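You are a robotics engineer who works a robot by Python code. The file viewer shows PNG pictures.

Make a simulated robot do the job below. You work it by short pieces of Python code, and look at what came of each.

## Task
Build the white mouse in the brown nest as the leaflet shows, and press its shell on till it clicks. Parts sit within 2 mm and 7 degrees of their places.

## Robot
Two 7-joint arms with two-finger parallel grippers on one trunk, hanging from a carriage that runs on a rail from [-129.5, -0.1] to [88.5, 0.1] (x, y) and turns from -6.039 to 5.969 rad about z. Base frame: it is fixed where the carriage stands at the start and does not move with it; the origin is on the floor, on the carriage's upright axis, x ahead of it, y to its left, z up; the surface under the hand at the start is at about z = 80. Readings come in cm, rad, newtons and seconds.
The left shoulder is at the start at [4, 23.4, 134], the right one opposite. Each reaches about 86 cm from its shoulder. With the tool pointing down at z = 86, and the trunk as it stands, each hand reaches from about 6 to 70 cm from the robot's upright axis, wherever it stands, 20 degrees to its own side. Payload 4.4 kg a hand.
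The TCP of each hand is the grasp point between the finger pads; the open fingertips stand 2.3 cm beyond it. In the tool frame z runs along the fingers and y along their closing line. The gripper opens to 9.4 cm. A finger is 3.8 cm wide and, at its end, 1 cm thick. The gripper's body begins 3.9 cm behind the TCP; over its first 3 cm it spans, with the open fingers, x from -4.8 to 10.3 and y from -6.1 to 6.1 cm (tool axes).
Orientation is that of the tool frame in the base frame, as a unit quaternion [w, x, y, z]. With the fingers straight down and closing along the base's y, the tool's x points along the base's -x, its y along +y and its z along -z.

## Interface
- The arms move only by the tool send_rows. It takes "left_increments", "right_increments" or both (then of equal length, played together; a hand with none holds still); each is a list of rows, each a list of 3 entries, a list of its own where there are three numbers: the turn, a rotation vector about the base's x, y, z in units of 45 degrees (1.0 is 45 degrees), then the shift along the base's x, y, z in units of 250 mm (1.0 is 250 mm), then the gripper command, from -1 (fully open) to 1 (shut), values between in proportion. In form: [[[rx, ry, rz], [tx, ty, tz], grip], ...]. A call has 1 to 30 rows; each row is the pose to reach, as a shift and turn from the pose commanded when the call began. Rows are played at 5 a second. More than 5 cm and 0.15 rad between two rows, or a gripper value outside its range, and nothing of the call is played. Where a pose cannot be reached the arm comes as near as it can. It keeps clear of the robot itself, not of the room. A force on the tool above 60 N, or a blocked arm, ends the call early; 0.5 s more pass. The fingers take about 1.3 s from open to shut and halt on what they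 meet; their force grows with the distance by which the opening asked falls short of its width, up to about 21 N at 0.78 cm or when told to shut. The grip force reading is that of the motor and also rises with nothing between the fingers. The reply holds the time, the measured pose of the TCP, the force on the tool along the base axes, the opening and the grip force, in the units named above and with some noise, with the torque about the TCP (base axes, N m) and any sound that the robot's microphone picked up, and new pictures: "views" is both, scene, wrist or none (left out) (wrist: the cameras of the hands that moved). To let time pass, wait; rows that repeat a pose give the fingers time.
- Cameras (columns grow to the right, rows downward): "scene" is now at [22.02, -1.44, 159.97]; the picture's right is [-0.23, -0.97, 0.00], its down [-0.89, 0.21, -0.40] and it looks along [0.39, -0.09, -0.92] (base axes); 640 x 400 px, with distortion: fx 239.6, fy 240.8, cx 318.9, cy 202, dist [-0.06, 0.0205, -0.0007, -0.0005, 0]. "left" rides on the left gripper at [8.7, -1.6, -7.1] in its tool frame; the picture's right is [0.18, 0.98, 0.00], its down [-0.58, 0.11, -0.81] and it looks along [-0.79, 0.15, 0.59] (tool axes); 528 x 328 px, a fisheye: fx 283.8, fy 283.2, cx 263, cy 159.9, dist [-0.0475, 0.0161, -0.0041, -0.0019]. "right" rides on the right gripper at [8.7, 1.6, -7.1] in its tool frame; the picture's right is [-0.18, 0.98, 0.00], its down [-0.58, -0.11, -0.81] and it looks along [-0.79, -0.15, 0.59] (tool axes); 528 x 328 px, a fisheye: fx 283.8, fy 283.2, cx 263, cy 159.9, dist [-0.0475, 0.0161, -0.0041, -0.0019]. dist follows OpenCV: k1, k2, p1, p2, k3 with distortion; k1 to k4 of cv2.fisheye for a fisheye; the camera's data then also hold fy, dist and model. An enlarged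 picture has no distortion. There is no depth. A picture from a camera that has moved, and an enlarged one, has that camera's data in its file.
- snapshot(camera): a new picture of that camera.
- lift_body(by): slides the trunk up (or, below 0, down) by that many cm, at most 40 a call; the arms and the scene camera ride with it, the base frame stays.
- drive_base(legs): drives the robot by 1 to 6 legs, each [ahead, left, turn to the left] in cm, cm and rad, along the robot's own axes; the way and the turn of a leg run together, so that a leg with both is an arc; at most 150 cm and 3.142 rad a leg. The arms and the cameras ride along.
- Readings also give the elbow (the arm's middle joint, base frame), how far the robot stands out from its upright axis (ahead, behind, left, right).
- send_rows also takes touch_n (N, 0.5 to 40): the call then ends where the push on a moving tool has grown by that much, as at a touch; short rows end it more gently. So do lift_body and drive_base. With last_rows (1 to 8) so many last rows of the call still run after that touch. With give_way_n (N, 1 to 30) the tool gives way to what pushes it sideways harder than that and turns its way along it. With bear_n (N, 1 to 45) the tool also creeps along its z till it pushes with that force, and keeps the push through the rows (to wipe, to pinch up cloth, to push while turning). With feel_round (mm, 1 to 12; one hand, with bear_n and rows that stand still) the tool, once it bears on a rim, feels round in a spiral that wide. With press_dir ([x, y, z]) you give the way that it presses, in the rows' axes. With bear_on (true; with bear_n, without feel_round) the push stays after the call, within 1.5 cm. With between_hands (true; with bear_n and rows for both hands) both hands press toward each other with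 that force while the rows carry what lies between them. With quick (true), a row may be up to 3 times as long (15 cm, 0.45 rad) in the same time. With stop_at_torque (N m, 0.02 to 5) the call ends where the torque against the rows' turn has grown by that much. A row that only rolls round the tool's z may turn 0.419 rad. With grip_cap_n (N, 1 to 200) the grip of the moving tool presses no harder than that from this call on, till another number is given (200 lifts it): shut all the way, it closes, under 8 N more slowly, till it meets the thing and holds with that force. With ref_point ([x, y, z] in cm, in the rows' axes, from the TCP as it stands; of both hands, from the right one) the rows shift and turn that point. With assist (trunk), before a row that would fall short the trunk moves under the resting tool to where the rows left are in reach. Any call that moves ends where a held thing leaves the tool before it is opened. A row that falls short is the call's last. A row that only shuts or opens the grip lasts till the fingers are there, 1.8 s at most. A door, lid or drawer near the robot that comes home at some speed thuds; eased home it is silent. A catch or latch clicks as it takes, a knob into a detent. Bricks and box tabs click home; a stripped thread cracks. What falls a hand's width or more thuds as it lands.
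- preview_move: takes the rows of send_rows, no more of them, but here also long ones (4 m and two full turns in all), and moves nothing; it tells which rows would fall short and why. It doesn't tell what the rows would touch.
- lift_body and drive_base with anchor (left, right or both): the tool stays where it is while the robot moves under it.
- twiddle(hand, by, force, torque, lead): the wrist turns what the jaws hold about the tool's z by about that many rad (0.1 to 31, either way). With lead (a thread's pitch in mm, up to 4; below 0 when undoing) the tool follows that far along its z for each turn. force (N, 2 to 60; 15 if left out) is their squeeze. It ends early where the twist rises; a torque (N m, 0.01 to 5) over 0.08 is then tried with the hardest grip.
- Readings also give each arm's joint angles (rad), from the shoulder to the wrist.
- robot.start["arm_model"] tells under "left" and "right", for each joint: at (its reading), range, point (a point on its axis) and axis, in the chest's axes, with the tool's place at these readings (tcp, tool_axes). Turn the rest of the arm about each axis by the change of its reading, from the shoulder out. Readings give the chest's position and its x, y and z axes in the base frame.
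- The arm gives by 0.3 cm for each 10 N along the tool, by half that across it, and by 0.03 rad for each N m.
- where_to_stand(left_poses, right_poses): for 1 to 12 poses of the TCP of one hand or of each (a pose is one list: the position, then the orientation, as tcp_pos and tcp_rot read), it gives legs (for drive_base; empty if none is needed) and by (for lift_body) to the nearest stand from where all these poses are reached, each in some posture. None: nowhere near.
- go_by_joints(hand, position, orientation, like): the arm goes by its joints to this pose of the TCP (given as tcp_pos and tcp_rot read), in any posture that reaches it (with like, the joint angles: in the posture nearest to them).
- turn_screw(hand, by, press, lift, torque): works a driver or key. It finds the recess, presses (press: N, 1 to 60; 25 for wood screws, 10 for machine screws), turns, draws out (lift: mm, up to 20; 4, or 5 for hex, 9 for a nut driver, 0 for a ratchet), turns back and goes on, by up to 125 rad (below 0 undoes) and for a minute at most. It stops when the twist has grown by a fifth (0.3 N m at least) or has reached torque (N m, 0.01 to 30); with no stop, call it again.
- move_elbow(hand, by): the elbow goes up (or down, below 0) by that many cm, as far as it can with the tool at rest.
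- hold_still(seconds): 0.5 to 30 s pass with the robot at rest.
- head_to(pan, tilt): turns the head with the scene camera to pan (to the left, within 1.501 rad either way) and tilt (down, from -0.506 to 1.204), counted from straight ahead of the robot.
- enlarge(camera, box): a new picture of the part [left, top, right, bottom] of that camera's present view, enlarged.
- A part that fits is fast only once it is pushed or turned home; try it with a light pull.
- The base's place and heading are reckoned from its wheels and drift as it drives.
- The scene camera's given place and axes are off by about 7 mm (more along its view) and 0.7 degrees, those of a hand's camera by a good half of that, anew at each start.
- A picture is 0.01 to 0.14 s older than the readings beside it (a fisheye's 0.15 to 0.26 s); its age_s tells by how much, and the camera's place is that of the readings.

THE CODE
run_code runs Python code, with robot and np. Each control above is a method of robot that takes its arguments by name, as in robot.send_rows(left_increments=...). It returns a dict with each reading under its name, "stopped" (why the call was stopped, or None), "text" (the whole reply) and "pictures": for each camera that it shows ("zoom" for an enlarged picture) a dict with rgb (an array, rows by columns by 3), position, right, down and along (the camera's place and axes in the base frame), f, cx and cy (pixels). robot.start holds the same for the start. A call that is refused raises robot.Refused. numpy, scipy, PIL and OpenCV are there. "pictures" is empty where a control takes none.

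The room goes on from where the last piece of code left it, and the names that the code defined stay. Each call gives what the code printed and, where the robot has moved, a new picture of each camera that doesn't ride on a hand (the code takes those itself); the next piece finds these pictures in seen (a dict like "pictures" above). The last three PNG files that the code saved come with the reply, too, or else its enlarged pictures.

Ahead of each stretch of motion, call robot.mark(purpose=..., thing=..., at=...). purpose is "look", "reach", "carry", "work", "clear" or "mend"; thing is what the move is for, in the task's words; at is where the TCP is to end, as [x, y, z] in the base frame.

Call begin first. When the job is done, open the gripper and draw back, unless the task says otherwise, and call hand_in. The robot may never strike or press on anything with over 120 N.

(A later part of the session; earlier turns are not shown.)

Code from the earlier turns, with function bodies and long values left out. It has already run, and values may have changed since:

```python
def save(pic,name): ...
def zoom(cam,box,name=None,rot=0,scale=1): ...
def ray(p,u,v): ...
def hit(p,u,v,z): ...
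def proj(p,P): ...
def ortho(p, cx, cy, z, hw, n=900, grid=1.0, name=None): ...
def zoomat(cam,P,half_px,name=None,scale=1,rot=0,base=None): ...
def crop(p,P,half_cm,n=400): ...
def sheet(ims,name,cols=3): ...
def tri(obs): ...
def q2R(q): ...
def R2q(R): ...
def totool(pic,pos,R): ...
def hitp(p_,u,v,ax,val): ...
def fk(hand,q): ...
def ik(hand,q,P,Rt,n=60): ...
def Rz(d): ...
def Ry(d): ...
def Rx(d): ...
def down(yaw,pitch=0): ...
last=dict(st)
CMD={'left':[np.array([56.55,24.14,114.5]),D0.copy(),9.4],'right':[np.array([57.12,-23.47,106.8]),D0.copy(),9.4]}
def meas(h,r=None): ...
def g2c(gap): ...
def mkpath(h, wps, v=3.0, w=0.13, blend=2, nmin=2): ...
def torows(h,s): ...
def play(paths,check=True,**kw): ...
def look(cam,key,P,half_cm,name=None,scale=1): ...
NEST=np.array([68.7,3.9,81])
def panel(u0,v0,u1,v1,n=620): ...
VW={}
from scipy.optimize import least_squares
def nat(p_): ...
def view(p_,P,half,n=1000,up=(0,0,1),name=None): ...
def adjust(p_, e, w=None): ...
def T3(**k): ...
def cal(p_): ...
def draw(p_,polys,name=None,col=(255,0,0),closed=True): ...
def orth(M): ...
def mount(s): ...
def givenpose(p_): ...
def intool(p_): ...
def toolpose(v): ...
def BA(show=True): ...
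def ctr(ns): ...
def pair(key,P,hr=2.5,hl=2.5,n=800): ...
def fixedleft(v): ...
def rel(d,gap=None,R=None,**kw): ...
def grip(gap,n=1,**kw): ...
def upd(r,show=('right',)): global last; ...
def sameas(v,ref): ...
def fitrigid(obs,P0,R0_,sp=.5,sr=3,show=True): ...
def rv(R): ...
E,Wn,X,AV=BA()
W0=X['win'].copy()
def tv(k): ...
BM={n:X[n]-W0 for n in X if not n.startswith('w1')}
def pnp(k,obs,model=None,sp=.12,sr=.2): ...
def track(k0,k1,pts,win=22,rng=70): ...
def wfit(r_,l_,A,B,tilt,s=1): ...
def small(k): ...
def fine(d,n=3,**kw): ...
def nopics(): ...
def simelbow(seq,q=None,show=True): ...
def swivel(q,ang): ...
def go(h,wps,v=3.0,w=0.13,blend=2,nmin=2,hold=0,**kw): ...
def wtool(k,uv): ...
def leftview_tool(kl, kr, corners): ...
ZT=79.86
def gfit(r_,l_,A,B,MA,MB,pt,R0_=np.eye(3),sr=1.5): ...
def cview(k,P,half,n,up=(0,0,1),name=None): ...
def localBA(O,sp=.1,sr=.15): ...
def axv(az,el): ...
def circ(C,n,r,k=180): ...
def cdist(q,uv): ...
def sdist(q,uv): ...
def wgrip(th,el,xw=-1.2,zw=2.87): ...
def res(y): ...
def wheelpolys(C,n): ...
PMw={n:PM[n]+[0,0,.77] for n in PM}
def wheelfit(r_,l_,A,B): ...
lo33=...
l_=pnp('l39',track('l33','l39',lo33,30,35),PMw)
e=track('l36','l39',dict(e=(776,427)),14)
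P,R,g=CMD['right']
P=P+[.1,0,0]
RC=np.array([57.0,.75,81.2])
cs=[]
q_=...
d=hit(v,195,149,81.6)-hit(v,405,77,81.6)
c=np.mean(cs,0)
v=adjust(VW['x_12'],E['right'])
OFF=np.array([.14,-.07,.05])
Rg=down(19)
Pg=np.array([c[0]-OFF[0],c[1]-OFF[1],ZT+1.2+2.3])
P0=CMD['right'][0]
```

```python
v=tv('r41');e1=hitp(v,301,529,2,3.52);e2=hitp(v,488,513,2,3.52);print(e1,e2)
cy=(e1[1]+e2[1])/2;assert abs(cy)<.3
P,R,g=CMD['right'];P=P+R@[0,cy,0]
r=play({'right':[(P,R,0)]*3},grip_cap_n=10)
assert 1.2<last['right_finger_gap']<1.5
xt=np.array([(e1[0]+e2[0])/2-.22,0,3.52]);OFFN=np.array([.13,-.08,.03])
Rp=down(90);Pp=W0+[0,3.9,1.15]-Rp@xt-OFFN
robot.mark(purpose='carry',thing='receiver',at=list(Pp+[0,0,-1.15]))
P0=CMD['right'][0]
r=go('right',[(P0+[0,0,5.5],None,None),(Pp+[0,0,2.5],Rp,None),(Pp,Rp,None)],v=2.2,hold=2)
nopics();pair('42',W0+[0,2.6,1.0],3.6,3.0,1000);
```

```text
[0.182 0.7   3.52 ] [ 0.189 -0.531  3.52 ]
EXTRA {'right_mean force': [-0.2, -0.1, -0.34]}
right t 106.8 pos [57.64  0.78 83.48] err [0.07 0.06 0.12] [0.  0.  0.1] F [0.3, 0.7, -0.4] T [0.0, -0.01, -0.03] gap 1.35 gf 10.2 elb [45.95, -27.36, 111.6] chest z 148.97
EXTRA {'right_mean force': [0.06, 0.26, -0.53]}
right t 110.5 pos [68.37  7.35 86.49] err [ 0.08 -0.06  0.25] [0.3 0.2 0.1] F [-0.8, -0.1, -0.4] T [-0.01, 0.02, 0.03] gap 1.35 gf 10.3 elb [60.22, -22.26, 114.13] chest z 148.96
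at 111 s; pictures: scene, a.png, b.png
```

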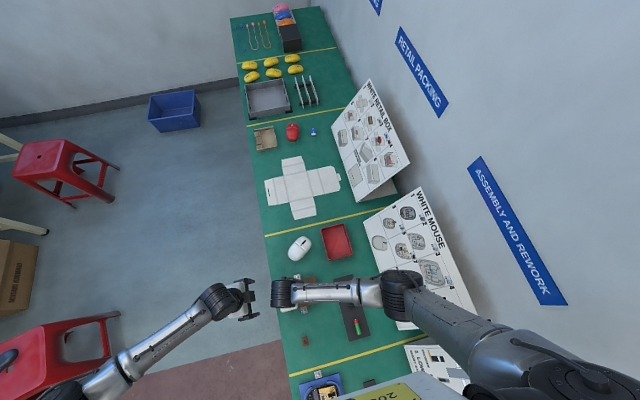

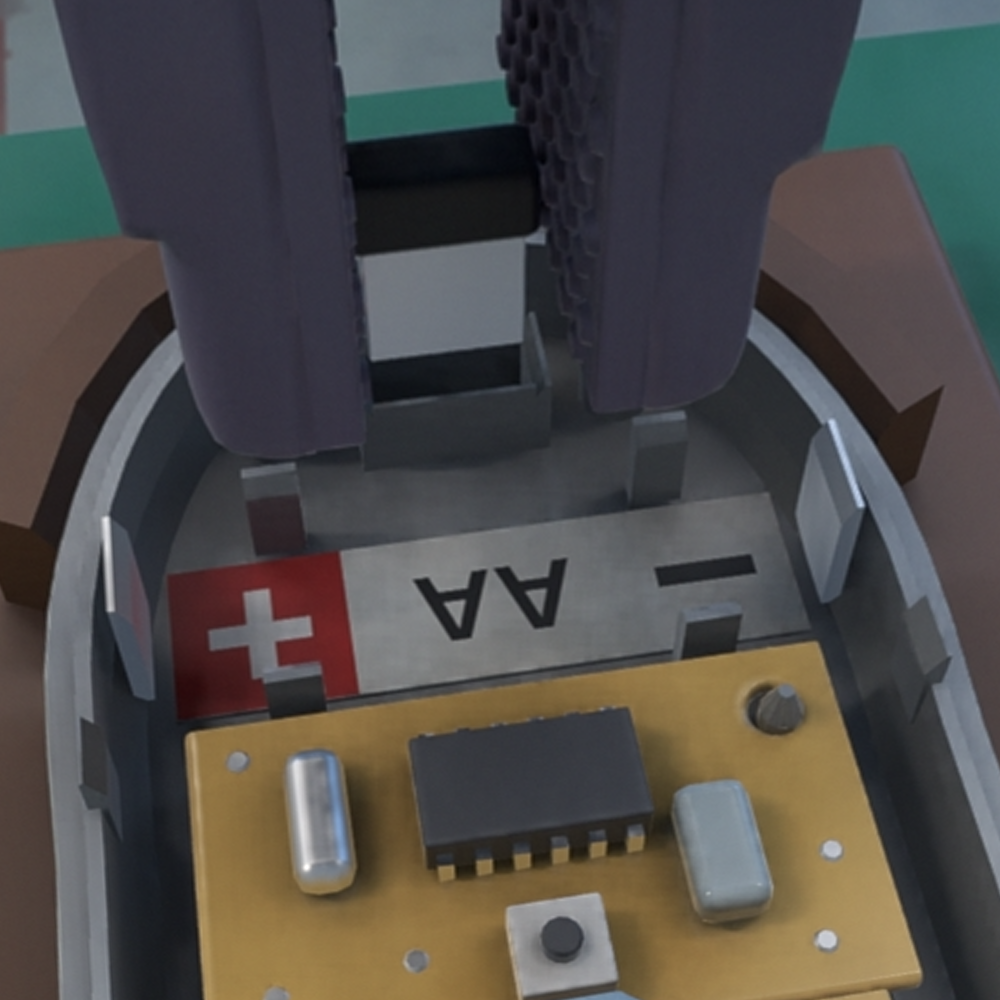

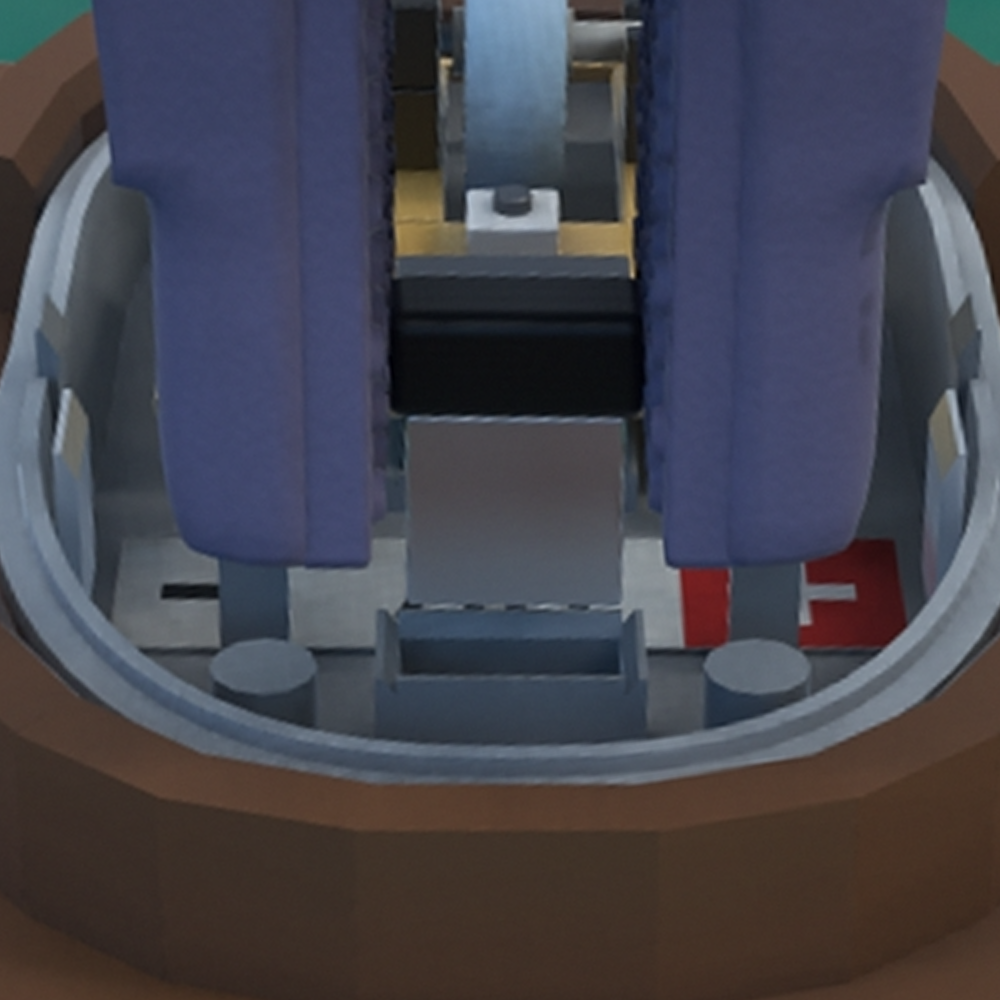

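```python
BM['labMT']=np.array([-2.39,2.74,.05])
ro42=dict(slotPN=(552,389),slotMN=(362,406),slotPT=(533,314),labPT=(768,492),labMT=(167,574),labMN=(178,719),redT=(339,551),redN=(359,694),plus=(261,633),pinPT=(785,692))
lo42=dict(labPN=(122,539),labMN=(894,539),redT=(686,646),tailP=(263,666),tailM=(757,666),slotPT=(376,680),slotMT=(648,680),slotPN=(381,610),slotMN=(641,610))
r_=pnp('r42',ro42);l_=pnp('l42',lo42)
ra,rb=.6,.225
w,Rw=gfit(r_,l_,dict(a=(524,344),b=(371,362),c=(526,240)),dict(a=(408,605),b=(622,606),c=(405,425),d=(626,425)),dict(a=([ra,-rb,0],),b=([-ra,-rb,0],),c=([ra,-rb,0],[ra,-rb,1.2])),dict(a=([ra,rb,0],),b=([-ra,rb,0],),c=([ra,rb,0],[ra,rb,1.2]),d=([-ra,rb,0],[-ra,rb,1.2])),xt)
d=np.array([0,3.9,0])-w;print(d);assert np.abs(d[:2]).max()<.25 and np.abs(rv(Rw)).max()<3
P,R,g=CMD['right'];P=P+[d[0],d[1],0]
r=play({'right':[(P+[0,0,d[2]*f],R,g) for f in(.05,.2,.35,.5,.65,.8,.92,1,1,1,1)]},touch_n=5)
pair('43',W0+[0,2.6,1.0],3.6,3.0,1000);small('43')
```

```text
r42 pnp res [ 0.2 -0.6 -2.5  7.1  1.3 -2.5 -1.   0.5  1.2 -0.4 -0.2  0.3  0.3 -0.3 -0.1 -1.6 -1.  -2.3  1.8 -0. ] [ 0.169 -0.104 -0.157] [-0.122 -0.104  0.121]
l42 pnp res [ 1.   0.5 -0.7  0.2  0.1  1.6  0.7 -0.1  0.7  0.5 -0.2  1.5 -0.9  1.1 -2.4 -2.5  1.6 -2.9] [0.067 0.01  0.024] [ 0.07  -0.082 -0.064]
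off [ 0.091 -0.026 -0.068]
res [ 1.5  0.  -0.4 -0.4 -1.2  0.3 -0.1  0.6  0.3 -1.3  0.5]
part [-0.026  3.896  1.157] [-0.46 -0.   -0.88] in tool [ 0.027 -0.016  3.414]
[ 0.026  0.004 -1.157]
EXTRA {'right_mean force': [-0.14, 0.02, -0.17]}
right t 112.9 pos [68.34  7.38 85.14] err [ 0.02 -0.04  0.05] [0.2 0.2 0.1] F [0.2, 0.9, 0.4] T [-0.05, -0.02, 0.02] gap 1.35 gf 10.4 elb [60.48, -21.46, 114.17] chest z 148.96
at 113 s; pictures: scene, a.png
```

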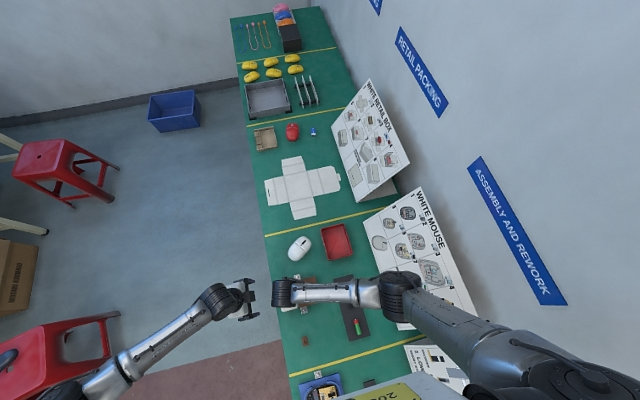

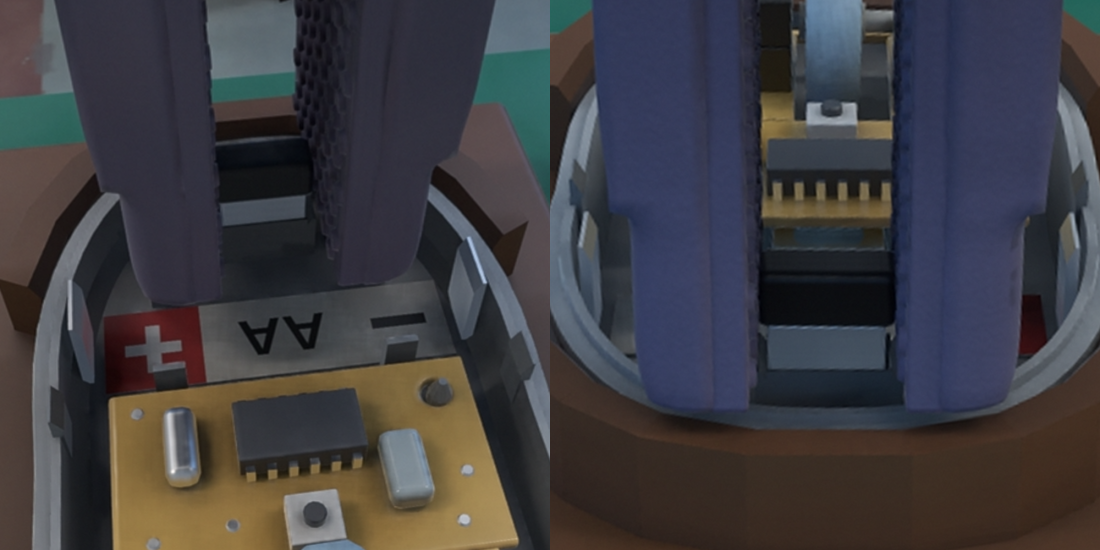

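```python
robot.mark(purpose='work',thing='receiver',at=list(CMD['right'][0]+[0,0,-.15]))
r=fine([0,0,-.17],3)
fz=r['right_mean force'][2]
BC=np.array([52.6,-13.6,81.3])
look('scene','s44_bat',BC,5);look('left','l44_bat',BC,3.5)
VW['b_s']=cview('s44_bat',BC,3.2,600,(1,0,0));VW['b_12']=cview('r12_bat',BC,3.2,600);VW['b_1']=cview('r1_bat',BC,3.2,600)
nopics();pair('44',W0+[0,3.6,1.0],0,2,600);nopics()
sheet([VW[k]['rgb'] for k in('b_s','b_12','b_1','l44')],'a.png',2)
```

```text
EXTRA {'right_mean force': [-0.54, -0.9, 5.2]}
right t 113.6 pos [68.35  7.39 85.12] err [ 0.03 -0.03  0.2 ] [0.2 0.3 0.1] F [-0.4, -0.7, 4.9] T [-0.05, 0.06, -0.01] gap 1.35 gf 9.8 elb [60.31, -21.49, 113.93] chest z 148.97
at 114 s; pictures: scene, a.png
```

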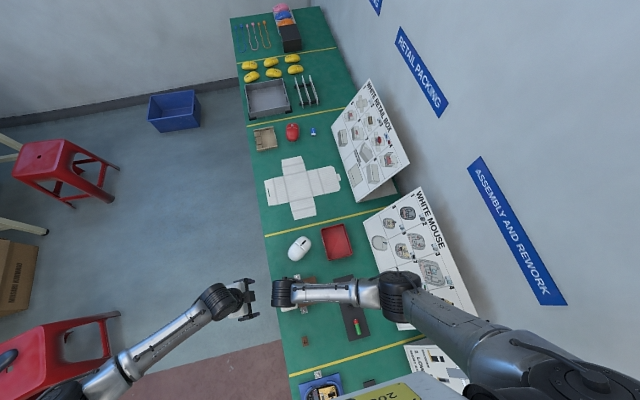

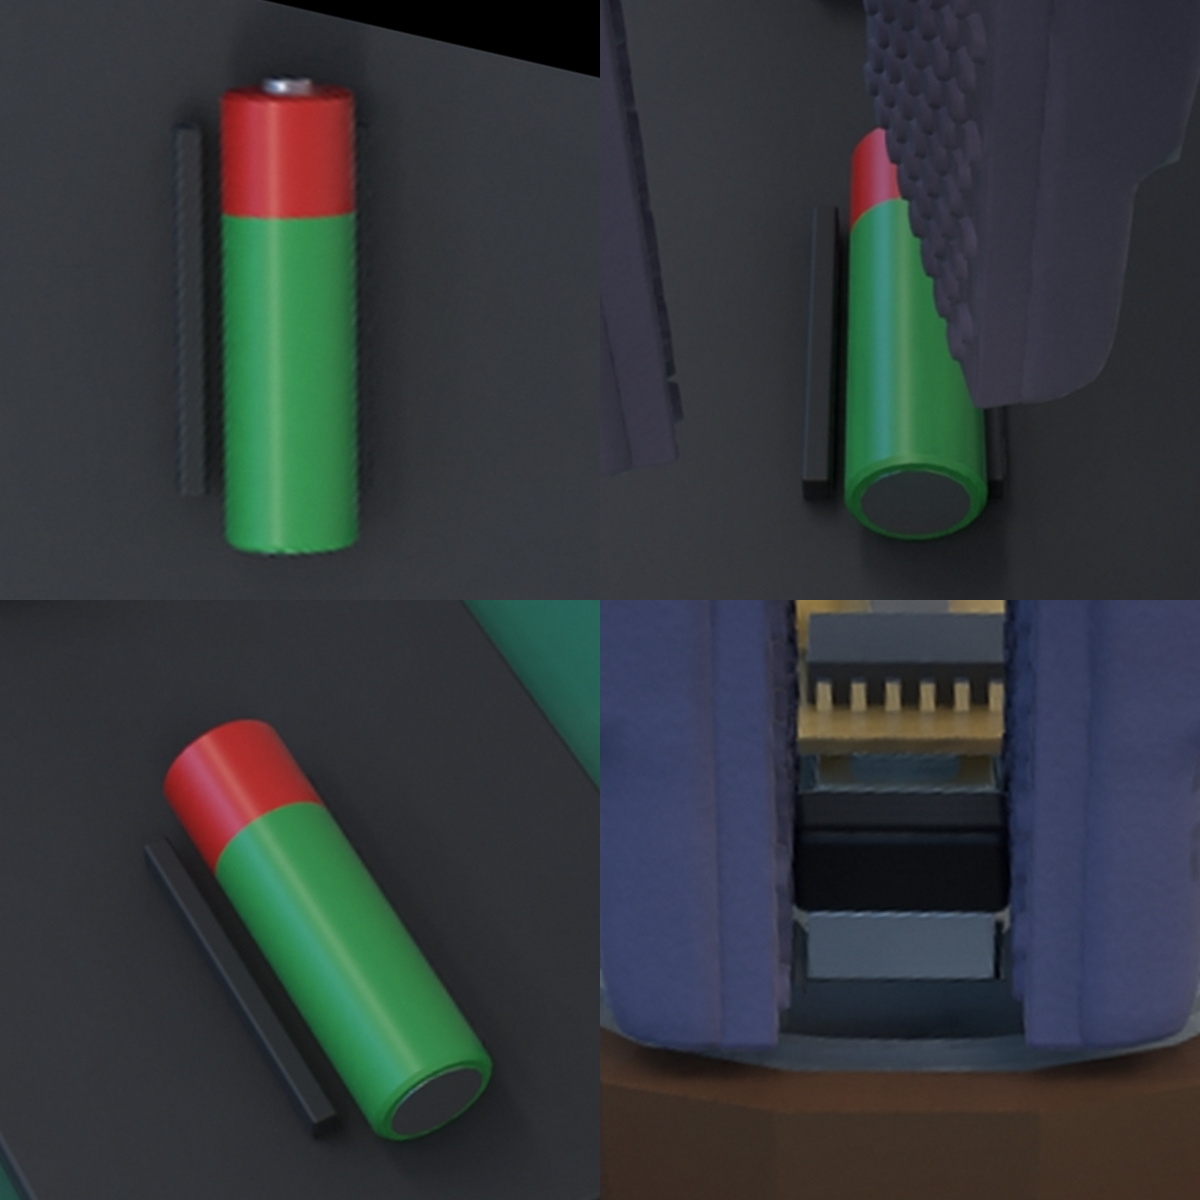

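```python
vs=adjust(VW['b_s'],E['scene'])
m,e=tri([(adjust(VW['b_12'],E['right']),316,503),(adjust(VW['b_1'],E['right']),438,500),(vs,291,547)]);print(m,e)
pl=hit(vs,288,77,m[2])-hit(vs,291,547,m[2]);print(pl,hit(vs,288,92,m[2])-hit(vs,291,547,m[2]))
assert 80.9<m[2]<81.5
Bc=m+[2.44,0,0];Bc[2]=(m[2]+81.15)/2
P,R,g=CMD['right'];P=P+[0,0,.15]
robot.mark(purpose='clear',thing='receiver',at=list(P+[0,0,3]))
r=play({'right':[(P,R,0),(P,R,2.2),(P,R,2.2)]})
Rg=down(-90);Pg=Bc+[0,0,.4+2.3]-OFF
robot.mark(purpose='reach',thing='battery',at=list(Pg))
wps=[(P+[0,0,3.5],None,2.2),(Pg+[0,0,4.5],down(0),6.4)]
mid=(P+[0,0,3.5]+Pg+[0,0,4.5])/2
wps=[(P+[0,0,3.5],None,2.2),(mid,down(0),6.4),(Pg+[0,0,4],Rg,6.4),(Pg,Rg,6.4)]
s=mkpath('right',wps,2.2,.145);print(len(s));q=simelbow([(a_,b_) for a_,b_,_ in s[::5]+s[-1:]])
r=play({'right':s+[s[-1]]*2})
nopics();pair('45',Bc,4,0,900)
look('left','l45_nest',NEST,4.2);save(cview('l45_nest',W0+[0,2.5,.8],3.3,700),'b.png')
```

```text
[ 49.915 -13.633  81.206] [0.121, 0.032, 0.146]
[ 5.069 -0.023  0.   ] [ 4.908 -0.021  0.   ]
EXTRA {'right_mean force': [-0.02, -0.35, 0.06]}
right t 114.7 pos [68.36  7.39 85.11] err [ 0.04 -0.03  0.04] [0.2 0.3 0.1] F [-0.4, -0.1, 0.2] T [-0.01, 0.02, 0.0] gap 2.14 gf 0.1 elb [60.4, -21.68, 114.22] chest z 148.96
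28
[68.3  7.4 85.6] [ 0.38  0.04 -1.47  1.25  0.4  -1.27 -0.23] [ 60.3 -21.7 114.2] 0.0
[65.9  4.3 88.5] [ 0.26  0.15 -1.35  1.49  0.29 -1.41  0.19] [ 56.4 -25.9 112.9] 0.0
[62.3 -0.4 88.5] [ 0.04  0.23 -1.15  1.64  0.13 -1.44  0.73] [ 48.6 -29.2 111.9] 0.0
[58.7 -5.1 88.3] [-0.21  0.27 -0.92  1.75 -0.01 -1.42  1.24] [ 40.3 -30.8 112.6] 0.0
[55.2 -9.7 88.1] [-0.45  0.24 -0.67  1.84 -0.1  -1.34  1.72] [ 32.1 -30.4 114.8] 0.0
[ 52.2 -13.6  85.9] [-0.61  0.16 -0.45  1.81 -0.14 -1.19  2.08] [ 27.  -28.1 116.9] 0.0
[ 52.2 -13.6  83.8] [-0.59  0.15 -0.44  1.73 -0.14 -1.14  2.08] [ 27.7 -27.8 116.4] 0.0
EXTRA {'right_mean force': [0.2, 0.07, 0.09]}
right t 120.8 pos [ 52.37 -13.65  83.82] err [ 0.16 -0.09 -0.01] [ 0.  0. -0.] F [0.3, 0.2, 0.4] T [-0.01, -0.03, 0.04] gap 6.43 gf 0.0 elb [27.57, -28.05, 116.53] chest z 148.95
at 121 s; pictures: scene, a.png, b.png
```

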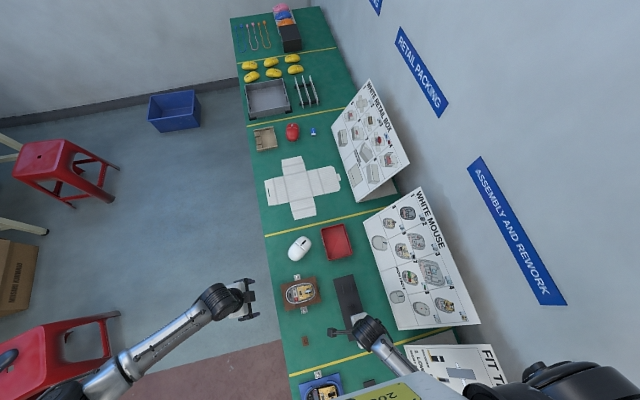

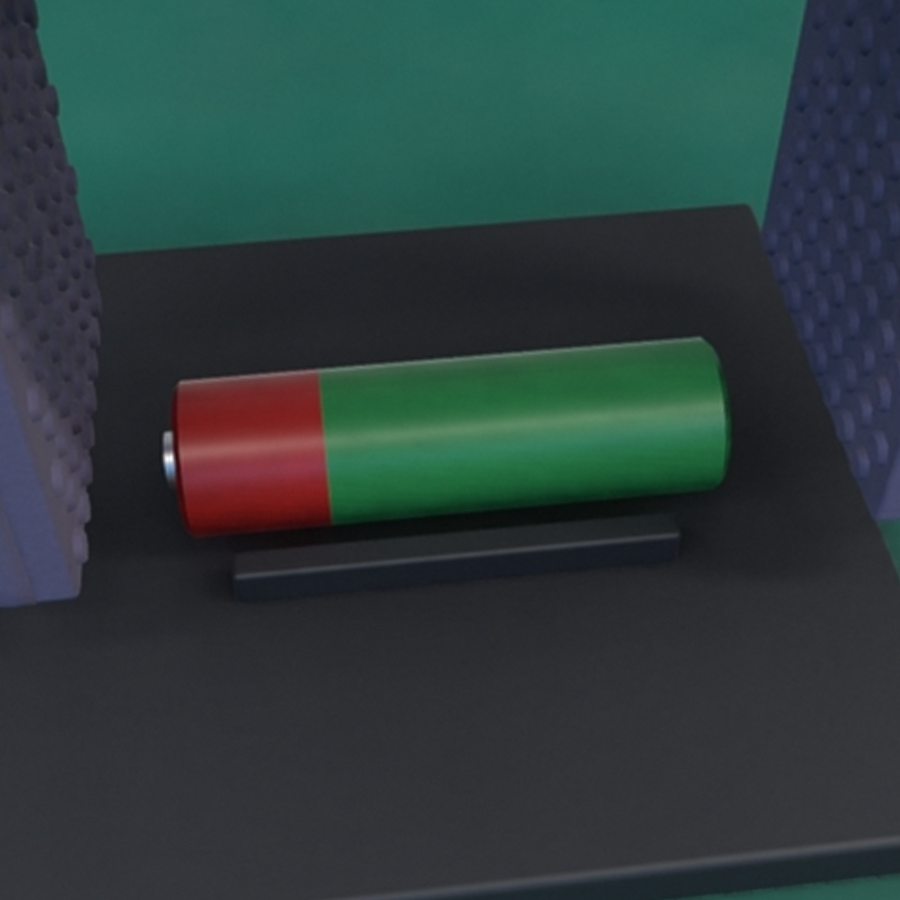

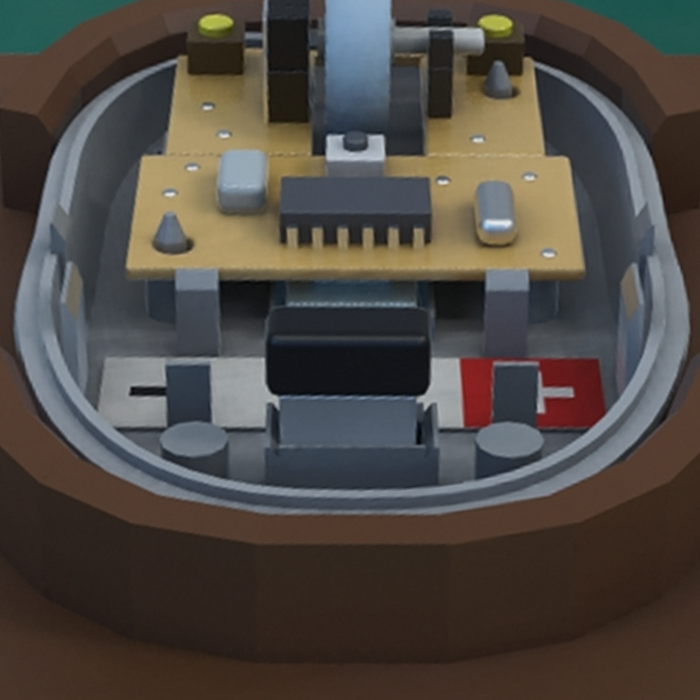

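```python
v=tv('r45')
for xx in(-.15,0,.15): a_=hitp(v,164,458,0,xx);b_=hitp(v,731,412,0,xx);print(a_,b_,np.linalg.norm(a_-b_))
a_=hitp(v,164,458,0,0);b_=hitp(v,731,412,0,0);zc=(a_[2]+b_[2])/2
dz=zc-2.63;print(dz);assert abs(dz)<.25
P,R,g=CMD['right'];P=P+[0,0,-dz]
r=play({'right':[(P,R,0)]*3},grip_cap_n=10)
nopics();pair('46',Bc,4,4,900);small('46')
```

```text
[-0.15   2.736  2.937] [-0.15  -2.693  3.005] 5.429563914956611
[0.    2.71  2.773] [ 0.    -2.633  2.839] 5.343492994444867
[0.15  2.685 2.608] [ 0.15  -2.572  2.673] 5.2574220739331246
0.17577813632388217
EXTRA {'right_mean force': [0.38, 0.04, -0.18]}
right t 122.4 pos [ 52.3  -13.63  83.84] err [ 0.09 -0.07  0.19] [ 0.  0. -0.] F [-0.2, -1.1, -0.5] T [0.0, 0.01, 0.0] gap 4.95 gf 10.2 elb [27.7, -27.61, 116.26] chest z 148.95
at 122 s; pictures: scene, a.png
```

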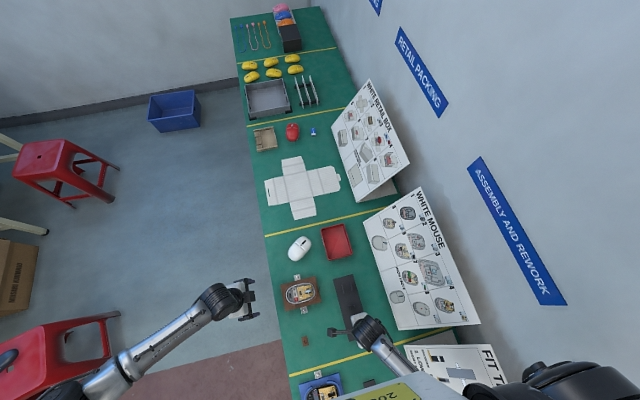

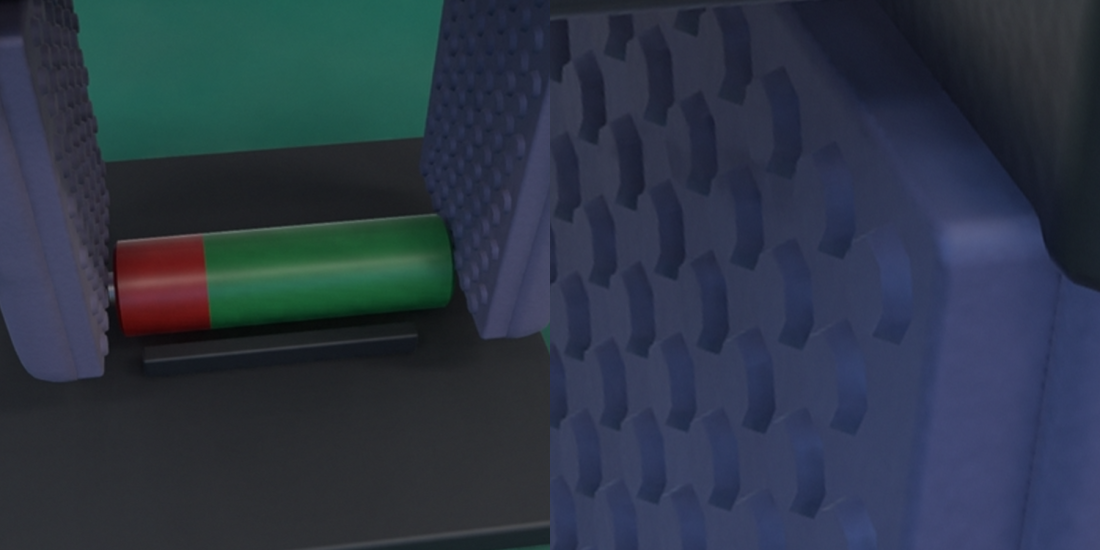

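```python
bt=np.array([.1,0,2.53]);Rp=down(90);OFFN=np.array([.1,-.05,0]);Pp=W0+[0,2.09,2.3]-Rp@bt-OFFN
robot.mark(purpose='carry',thing='battery',at=list(Pp+[0,0,-1.3]))
P0=CMD['right'][0];A_=P0+[0,0,5];B_=Pp+[0,0,2.5]
s=mkpath('right',[(A_,None,None),((A_+B_)/2,down(0),None),(B_,Rp,None),(Pp,Rp,None)],2.0,.146);print(len(s))
r=play({'right':(s+[s[-1]]*2)[:30]})
nopics();pair('47',W0+[0,2.0,1.5],4.4,3.8,1000);
```

```text
28
EXTRA {'right_mean force': [0.07, 0.12, -0.19]}
right t 128.5 pos [68.51  5.64 86.51] err [ 0.19 -0.07  0.08] [-0.2 -0.2  0.2] F [-0.5, -1.0, -0.9] T [-0.01, -0.01, -0.01] gap 4.95 gf 10.2 elb [60.53, -23.84, 114.5] chest z 148.93
at 129 s; pictures: scene, a.png, b.png
```

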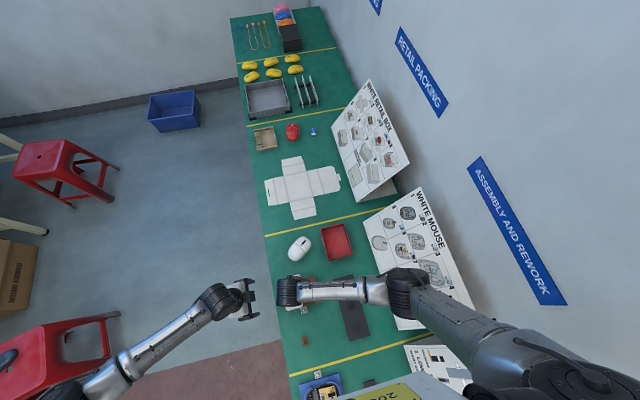

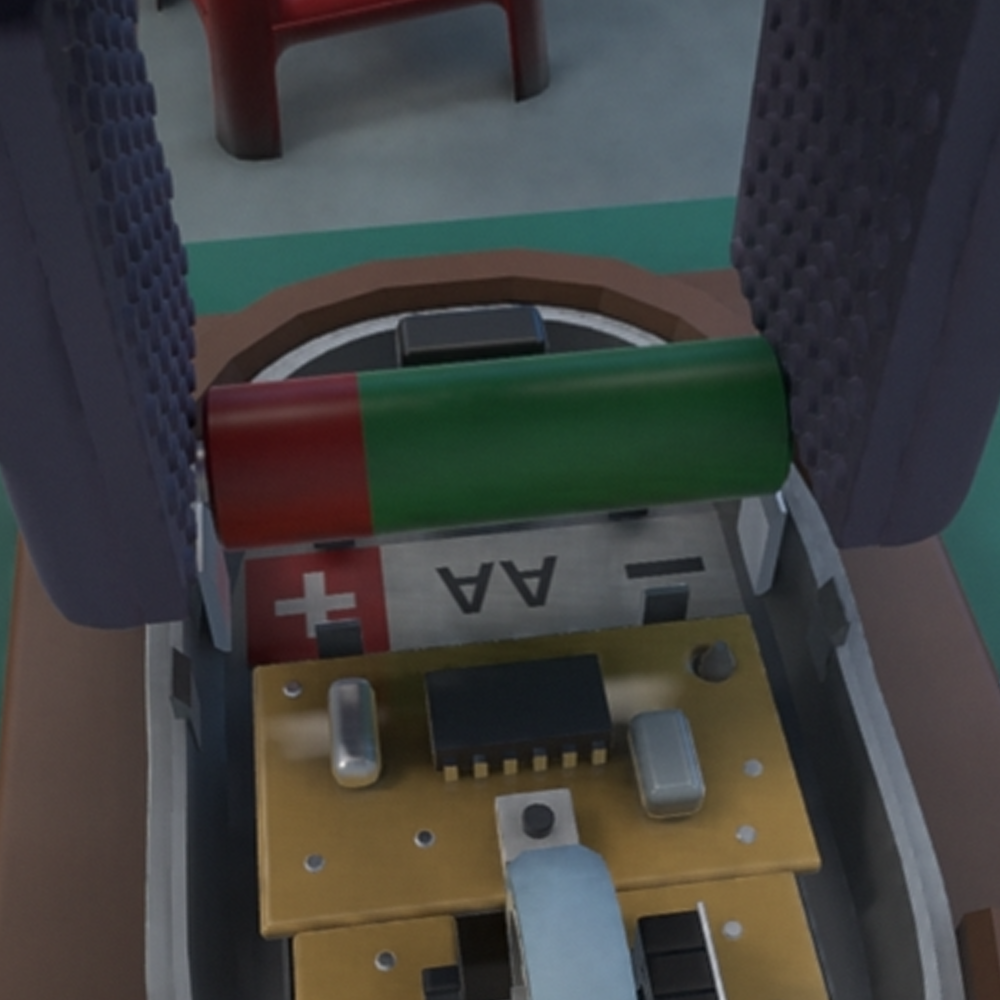

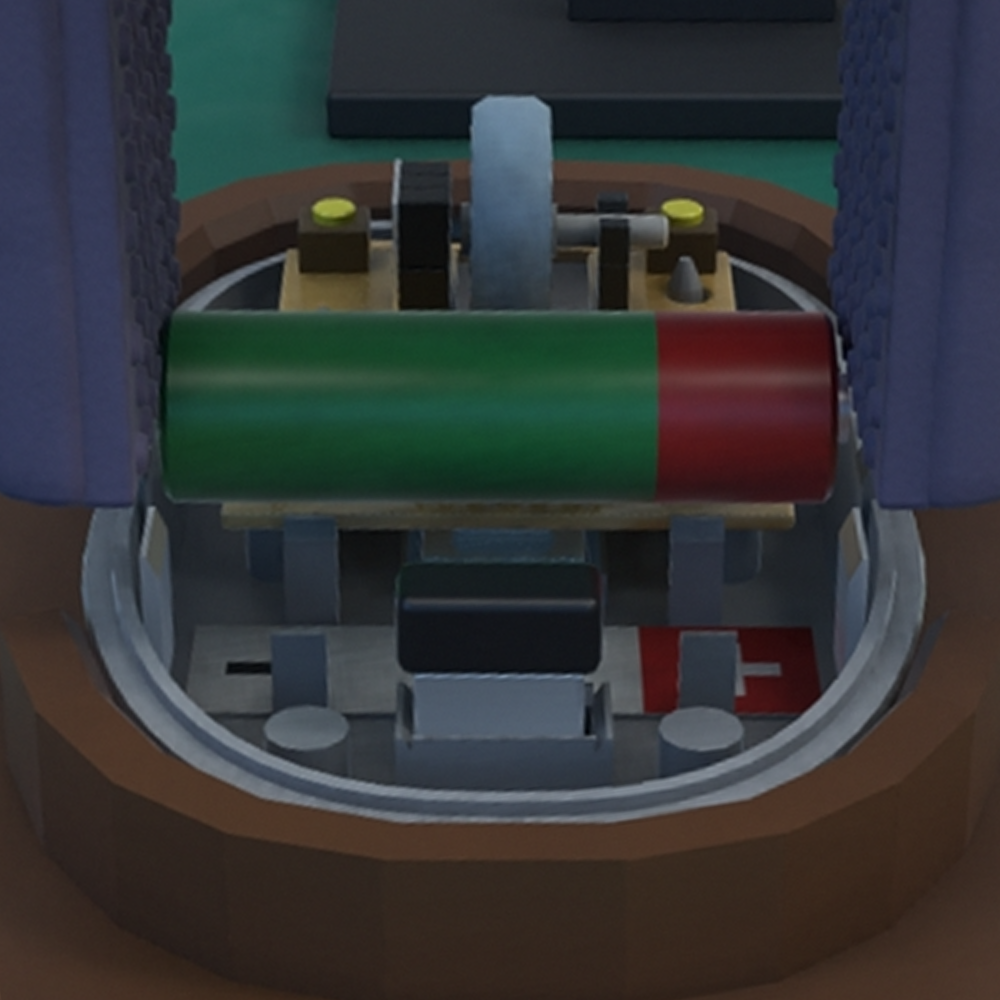

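```python
MM={**BM,**{k:v+[-.03,0,0] for k,v in PMw.items()}}
ro47=dict(labMT=(245,558),redT=(380,547),plus=(315,604),pinPT=(721,648),d1=(292,689),d2=(314,862),d3=(424,839),d4=(385,960),d5=(752,768),d6=(746,834),d7=(733,929))
lo47=dict(labPN=(195,626),labMN=(812,628),redN=(639,628),redT=(643,714),tailP=(306,727),tailM=(700,728),slotPT=(395,739),slotMT=(613,739),pinMN=(684,259))
r_=pnp('r47',ro47,MM);l_=pnp('l47',lo47,MM)
def batfit(r_,l_,A,B):
    def res(y):
        Cw=W0+y[:3];n=np.array([1,y[3],y[4]]);n/=np.linalg.norm(n)
        pts=np.r_[circ(Cw+n*2.42,n,y[5]),circ(Cw+n*2.5,n,y[5]-.08),circ(Cw-n*2.35,n,y[5]),circ(Cw-n*2.42,n,y[5]-.08)]
        return np.r_[sdist(proj(r_,pts),A),sdist(proj(l_,pts),B)]
    s=least_squares(res,[0,2.09,2,0,0,.7]);print('battery',s.x,s.fun.round(1))
    P,R=toolpose(r_);print('in tool',R.T@(W0+s.x[:3]-P),'tool',P-W0,'off',P-CMD['right'][0]);return s.x
yb=batfit(r_,l_,[(230,386),(357,374),(740,339),(240,547),(373,535),(750,495)],[(200,311),(657,313),(200,501),(657,501),(161,420),(838,420)])
for uv in[(172,640),(834,640),(166,525),(150,508),(857,508),(842,527)]: print(hitp(l_,*uv,1,W0[1]+1.69)-W0)
P,R=toolpose(r_);print(proj(l_,[P+R@[-1.866,-2.56,2.3],P+R@[-1.866,2.56,2.3]]))
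```

```text
r47 pnp res [ 0.5  0.9 -1.2 -1.2 -0.3 -1.8 -1.1 -3.8  1.5  0.7  0.9  1.   0.9  0.   0.9  0.5  0.1  1.  -0.6  0.9 -1.4  1.3] [ 0.082 -0.072 -0.114] [ 0.328 -0.137  0.214]
l47 pnp res [-0.4  0.3 -1.6 -0.4 -1.  -1.7  1.2 -0.4 -0.2 -0.1  1.1  0.3  0.4  0.5 -0.6  0.7  1.   0.7] [ 0.004  0.007 -0.06 ] [-0.036  0.01   0.06 ]
battery [-0.008  1.987  2.226  0.002  0.002  0.696] [ 0.2  0.4 -0.2 -0.6  1.  -0.6  0.6 -0.5  0.6 -0.3 -2.5 -2.5]
in tool [ 0.107 -0.008  2.533] tool [-0.023  2.085  4.759] off [ 0.077 -0.155 -0.071]
[2.555 1.69  0.065]
[-2.56   1.69   0.071]
[2.561 1.69  1.073]
[2.676 1.69  1.219]
[-2.683  1.69   1.225]
[-2.576  1.69   1.062]
[[135.42  502.303]
 [880.502 503.164]]
at 129 s; pictures: none, as the robot has not moved
```

```python
P,R,g=CMD['right'];P=P+[.015,.10,0]
r=play({'right':[(P+[0,0,-1.15*f],R,g) for f in(.08,.3,.55,.75,.9,1,1,1,1)]},touch_n=4)
nopics();pair('48',W0+[0,2.0,1.5],4.4,3.8,1000);
```

```text
STOPPED stopped in row 8 (right hand): the force on the tool changed by as much as was asked; the commanded pose now lies on the row's line, as far along as the tool got
EXTRA {'right_mean force': [-0.09, -0.49, 2.43], 'stopped in row 8 (right hand)': "the force on the tool changed by as much as was asked; the commanded pose now lies on the row's line, as far along as the tool got"}
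right t 130.5 pos [68.48  5.74 85.51] err [0. 0. 0.] [-0.2 -0.2  0.2] F [0.5, 0.4, 0.0] T [0.02, 0.02, 0.0] gap 4.95 gf 9.8 elb [60.37, -23.46, 114.25] chest z 148.93
at 131 s; pictures: scene, a.png, b.png
```

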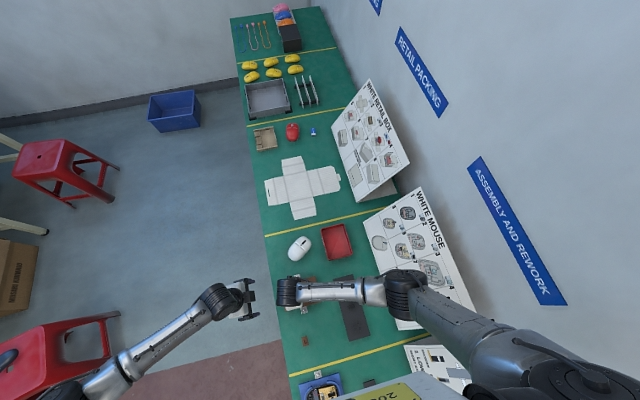

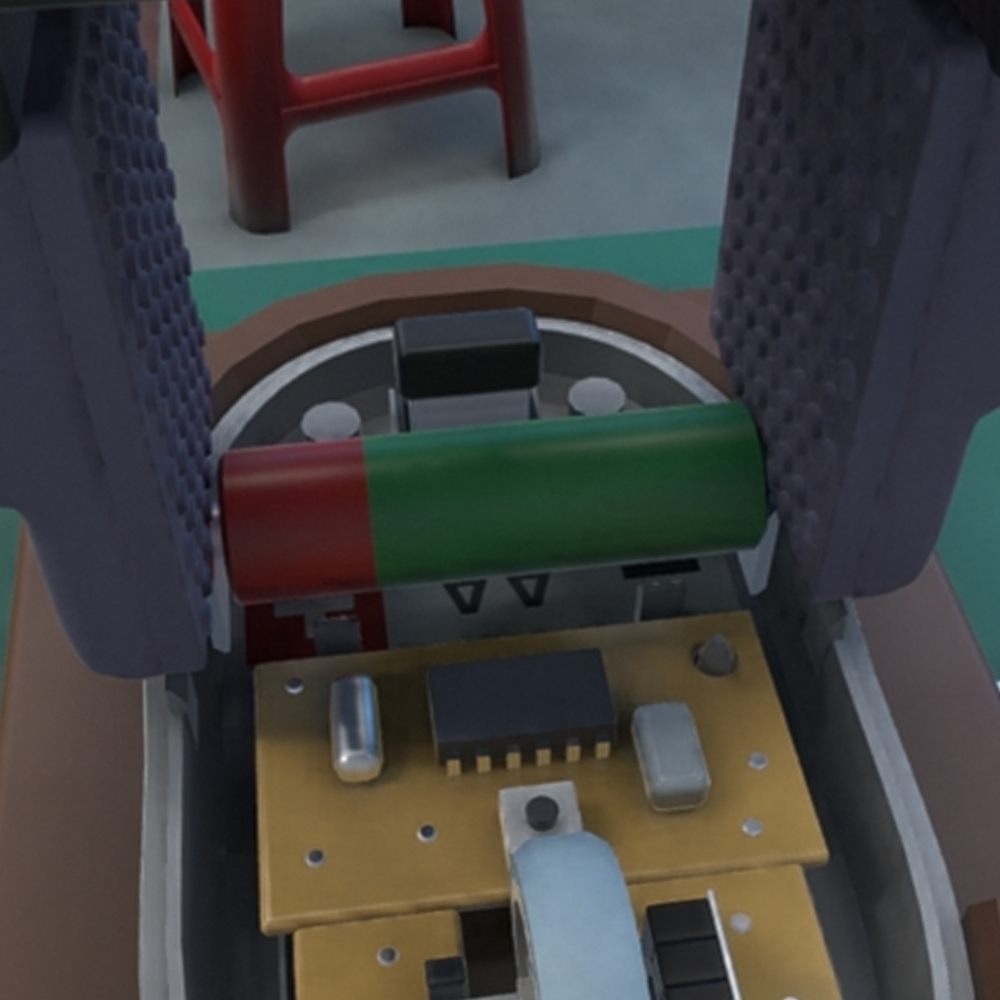

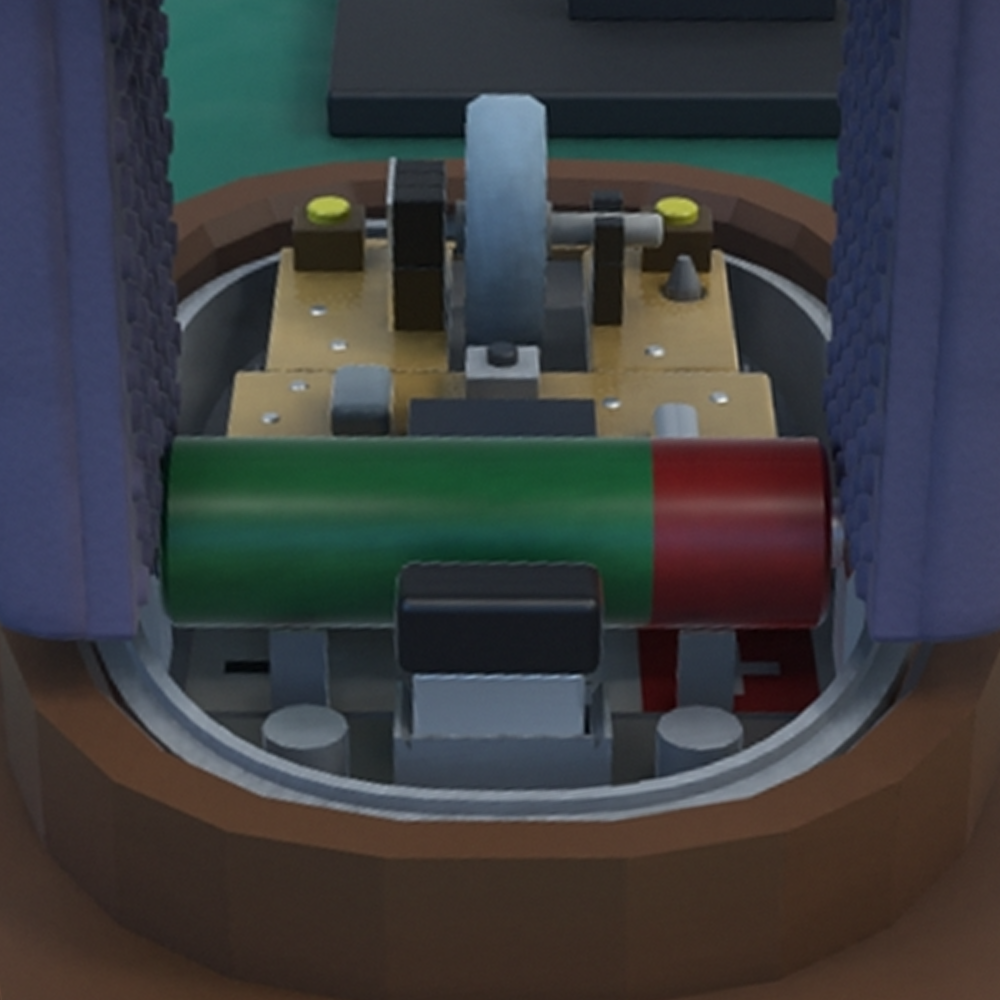

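```python
r_=pnp('r48',track('r47','r48',ro47,18,25),MM);l_=pnp('l48',track('l47','l48',lo47,22,20),MM)
yb=batfit(r_,l_,[(240,449),(362,437),(725,403),(255,603),(377,590),(735,550)],[(200,437),(653,438),(200,628),(653,628),(163,540),(833,540)])
assert abs(yb[1]-2.09)<.13
robot.mark(purpose='clear',thing='battery',at=list(CMD['right'][0]))
r=grip(5.6,4)
pair('49',W0+[0,2.0,1.5],4.4,3.8,1000);
```

```text
lost labMT 0.51
lost redT 0.75
lost plus 0.61
lost pinPT 0.72
lost d1 0.8
lost d2 0.84
lost d4 0.86
lost d5 0.72
lost d6 0.78
{'d3': (3, -5), 'd7': (10, -7)}
r48 pnp res [ 0.7 -0.6 -0.6  0.7] [ 0.055  0.006 -0.139] [-0.01   0.032 -0.135]
lost labPN 0.51
lost labMN 0.87
lost redN 0.63
lost slotPT 0.89
lost slotMT 0.69
{'redT': (-3, -1), 'tailP': (-1, -1), 'tailM': (-2, -1), 'pinMN': (-2, -2)}
l48 pnp res [ 1.3 -1.  -1.1  0.   0.1  0.3 -0.2  0.7] [0.014 0.034 0.039] [ 0.136  0.025 -0.002]
battery [-0.019  2.114  1.228 -0.001 -0.     0.708] [-0.2 -0.1 -1.6 -0.2 -0.1 -1.6  1.1  0.5  1.   0.5 -0.9 -0.9]
in tool [ 0.187 -0.007  2.452] tool [-0.027  2.306  3.68 ] off [-0.086  0.031 -0.226]
EXTRA {'right_mean force': [-0.08, 0.07, 0.05]}
right t 132.1 pos [68.48  5.74 85.51] err [0. 0. 0.] [-0.2 -0.2  0.2] F [0.5, 0.2, 0.2] T [0.0, 0.01, -0.04] gap 5.59 gf 0.1 elb [60.37, -23.46, 114.25] chest z 148.93
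at 132 s; pictures: scene, a.png, b.png
```

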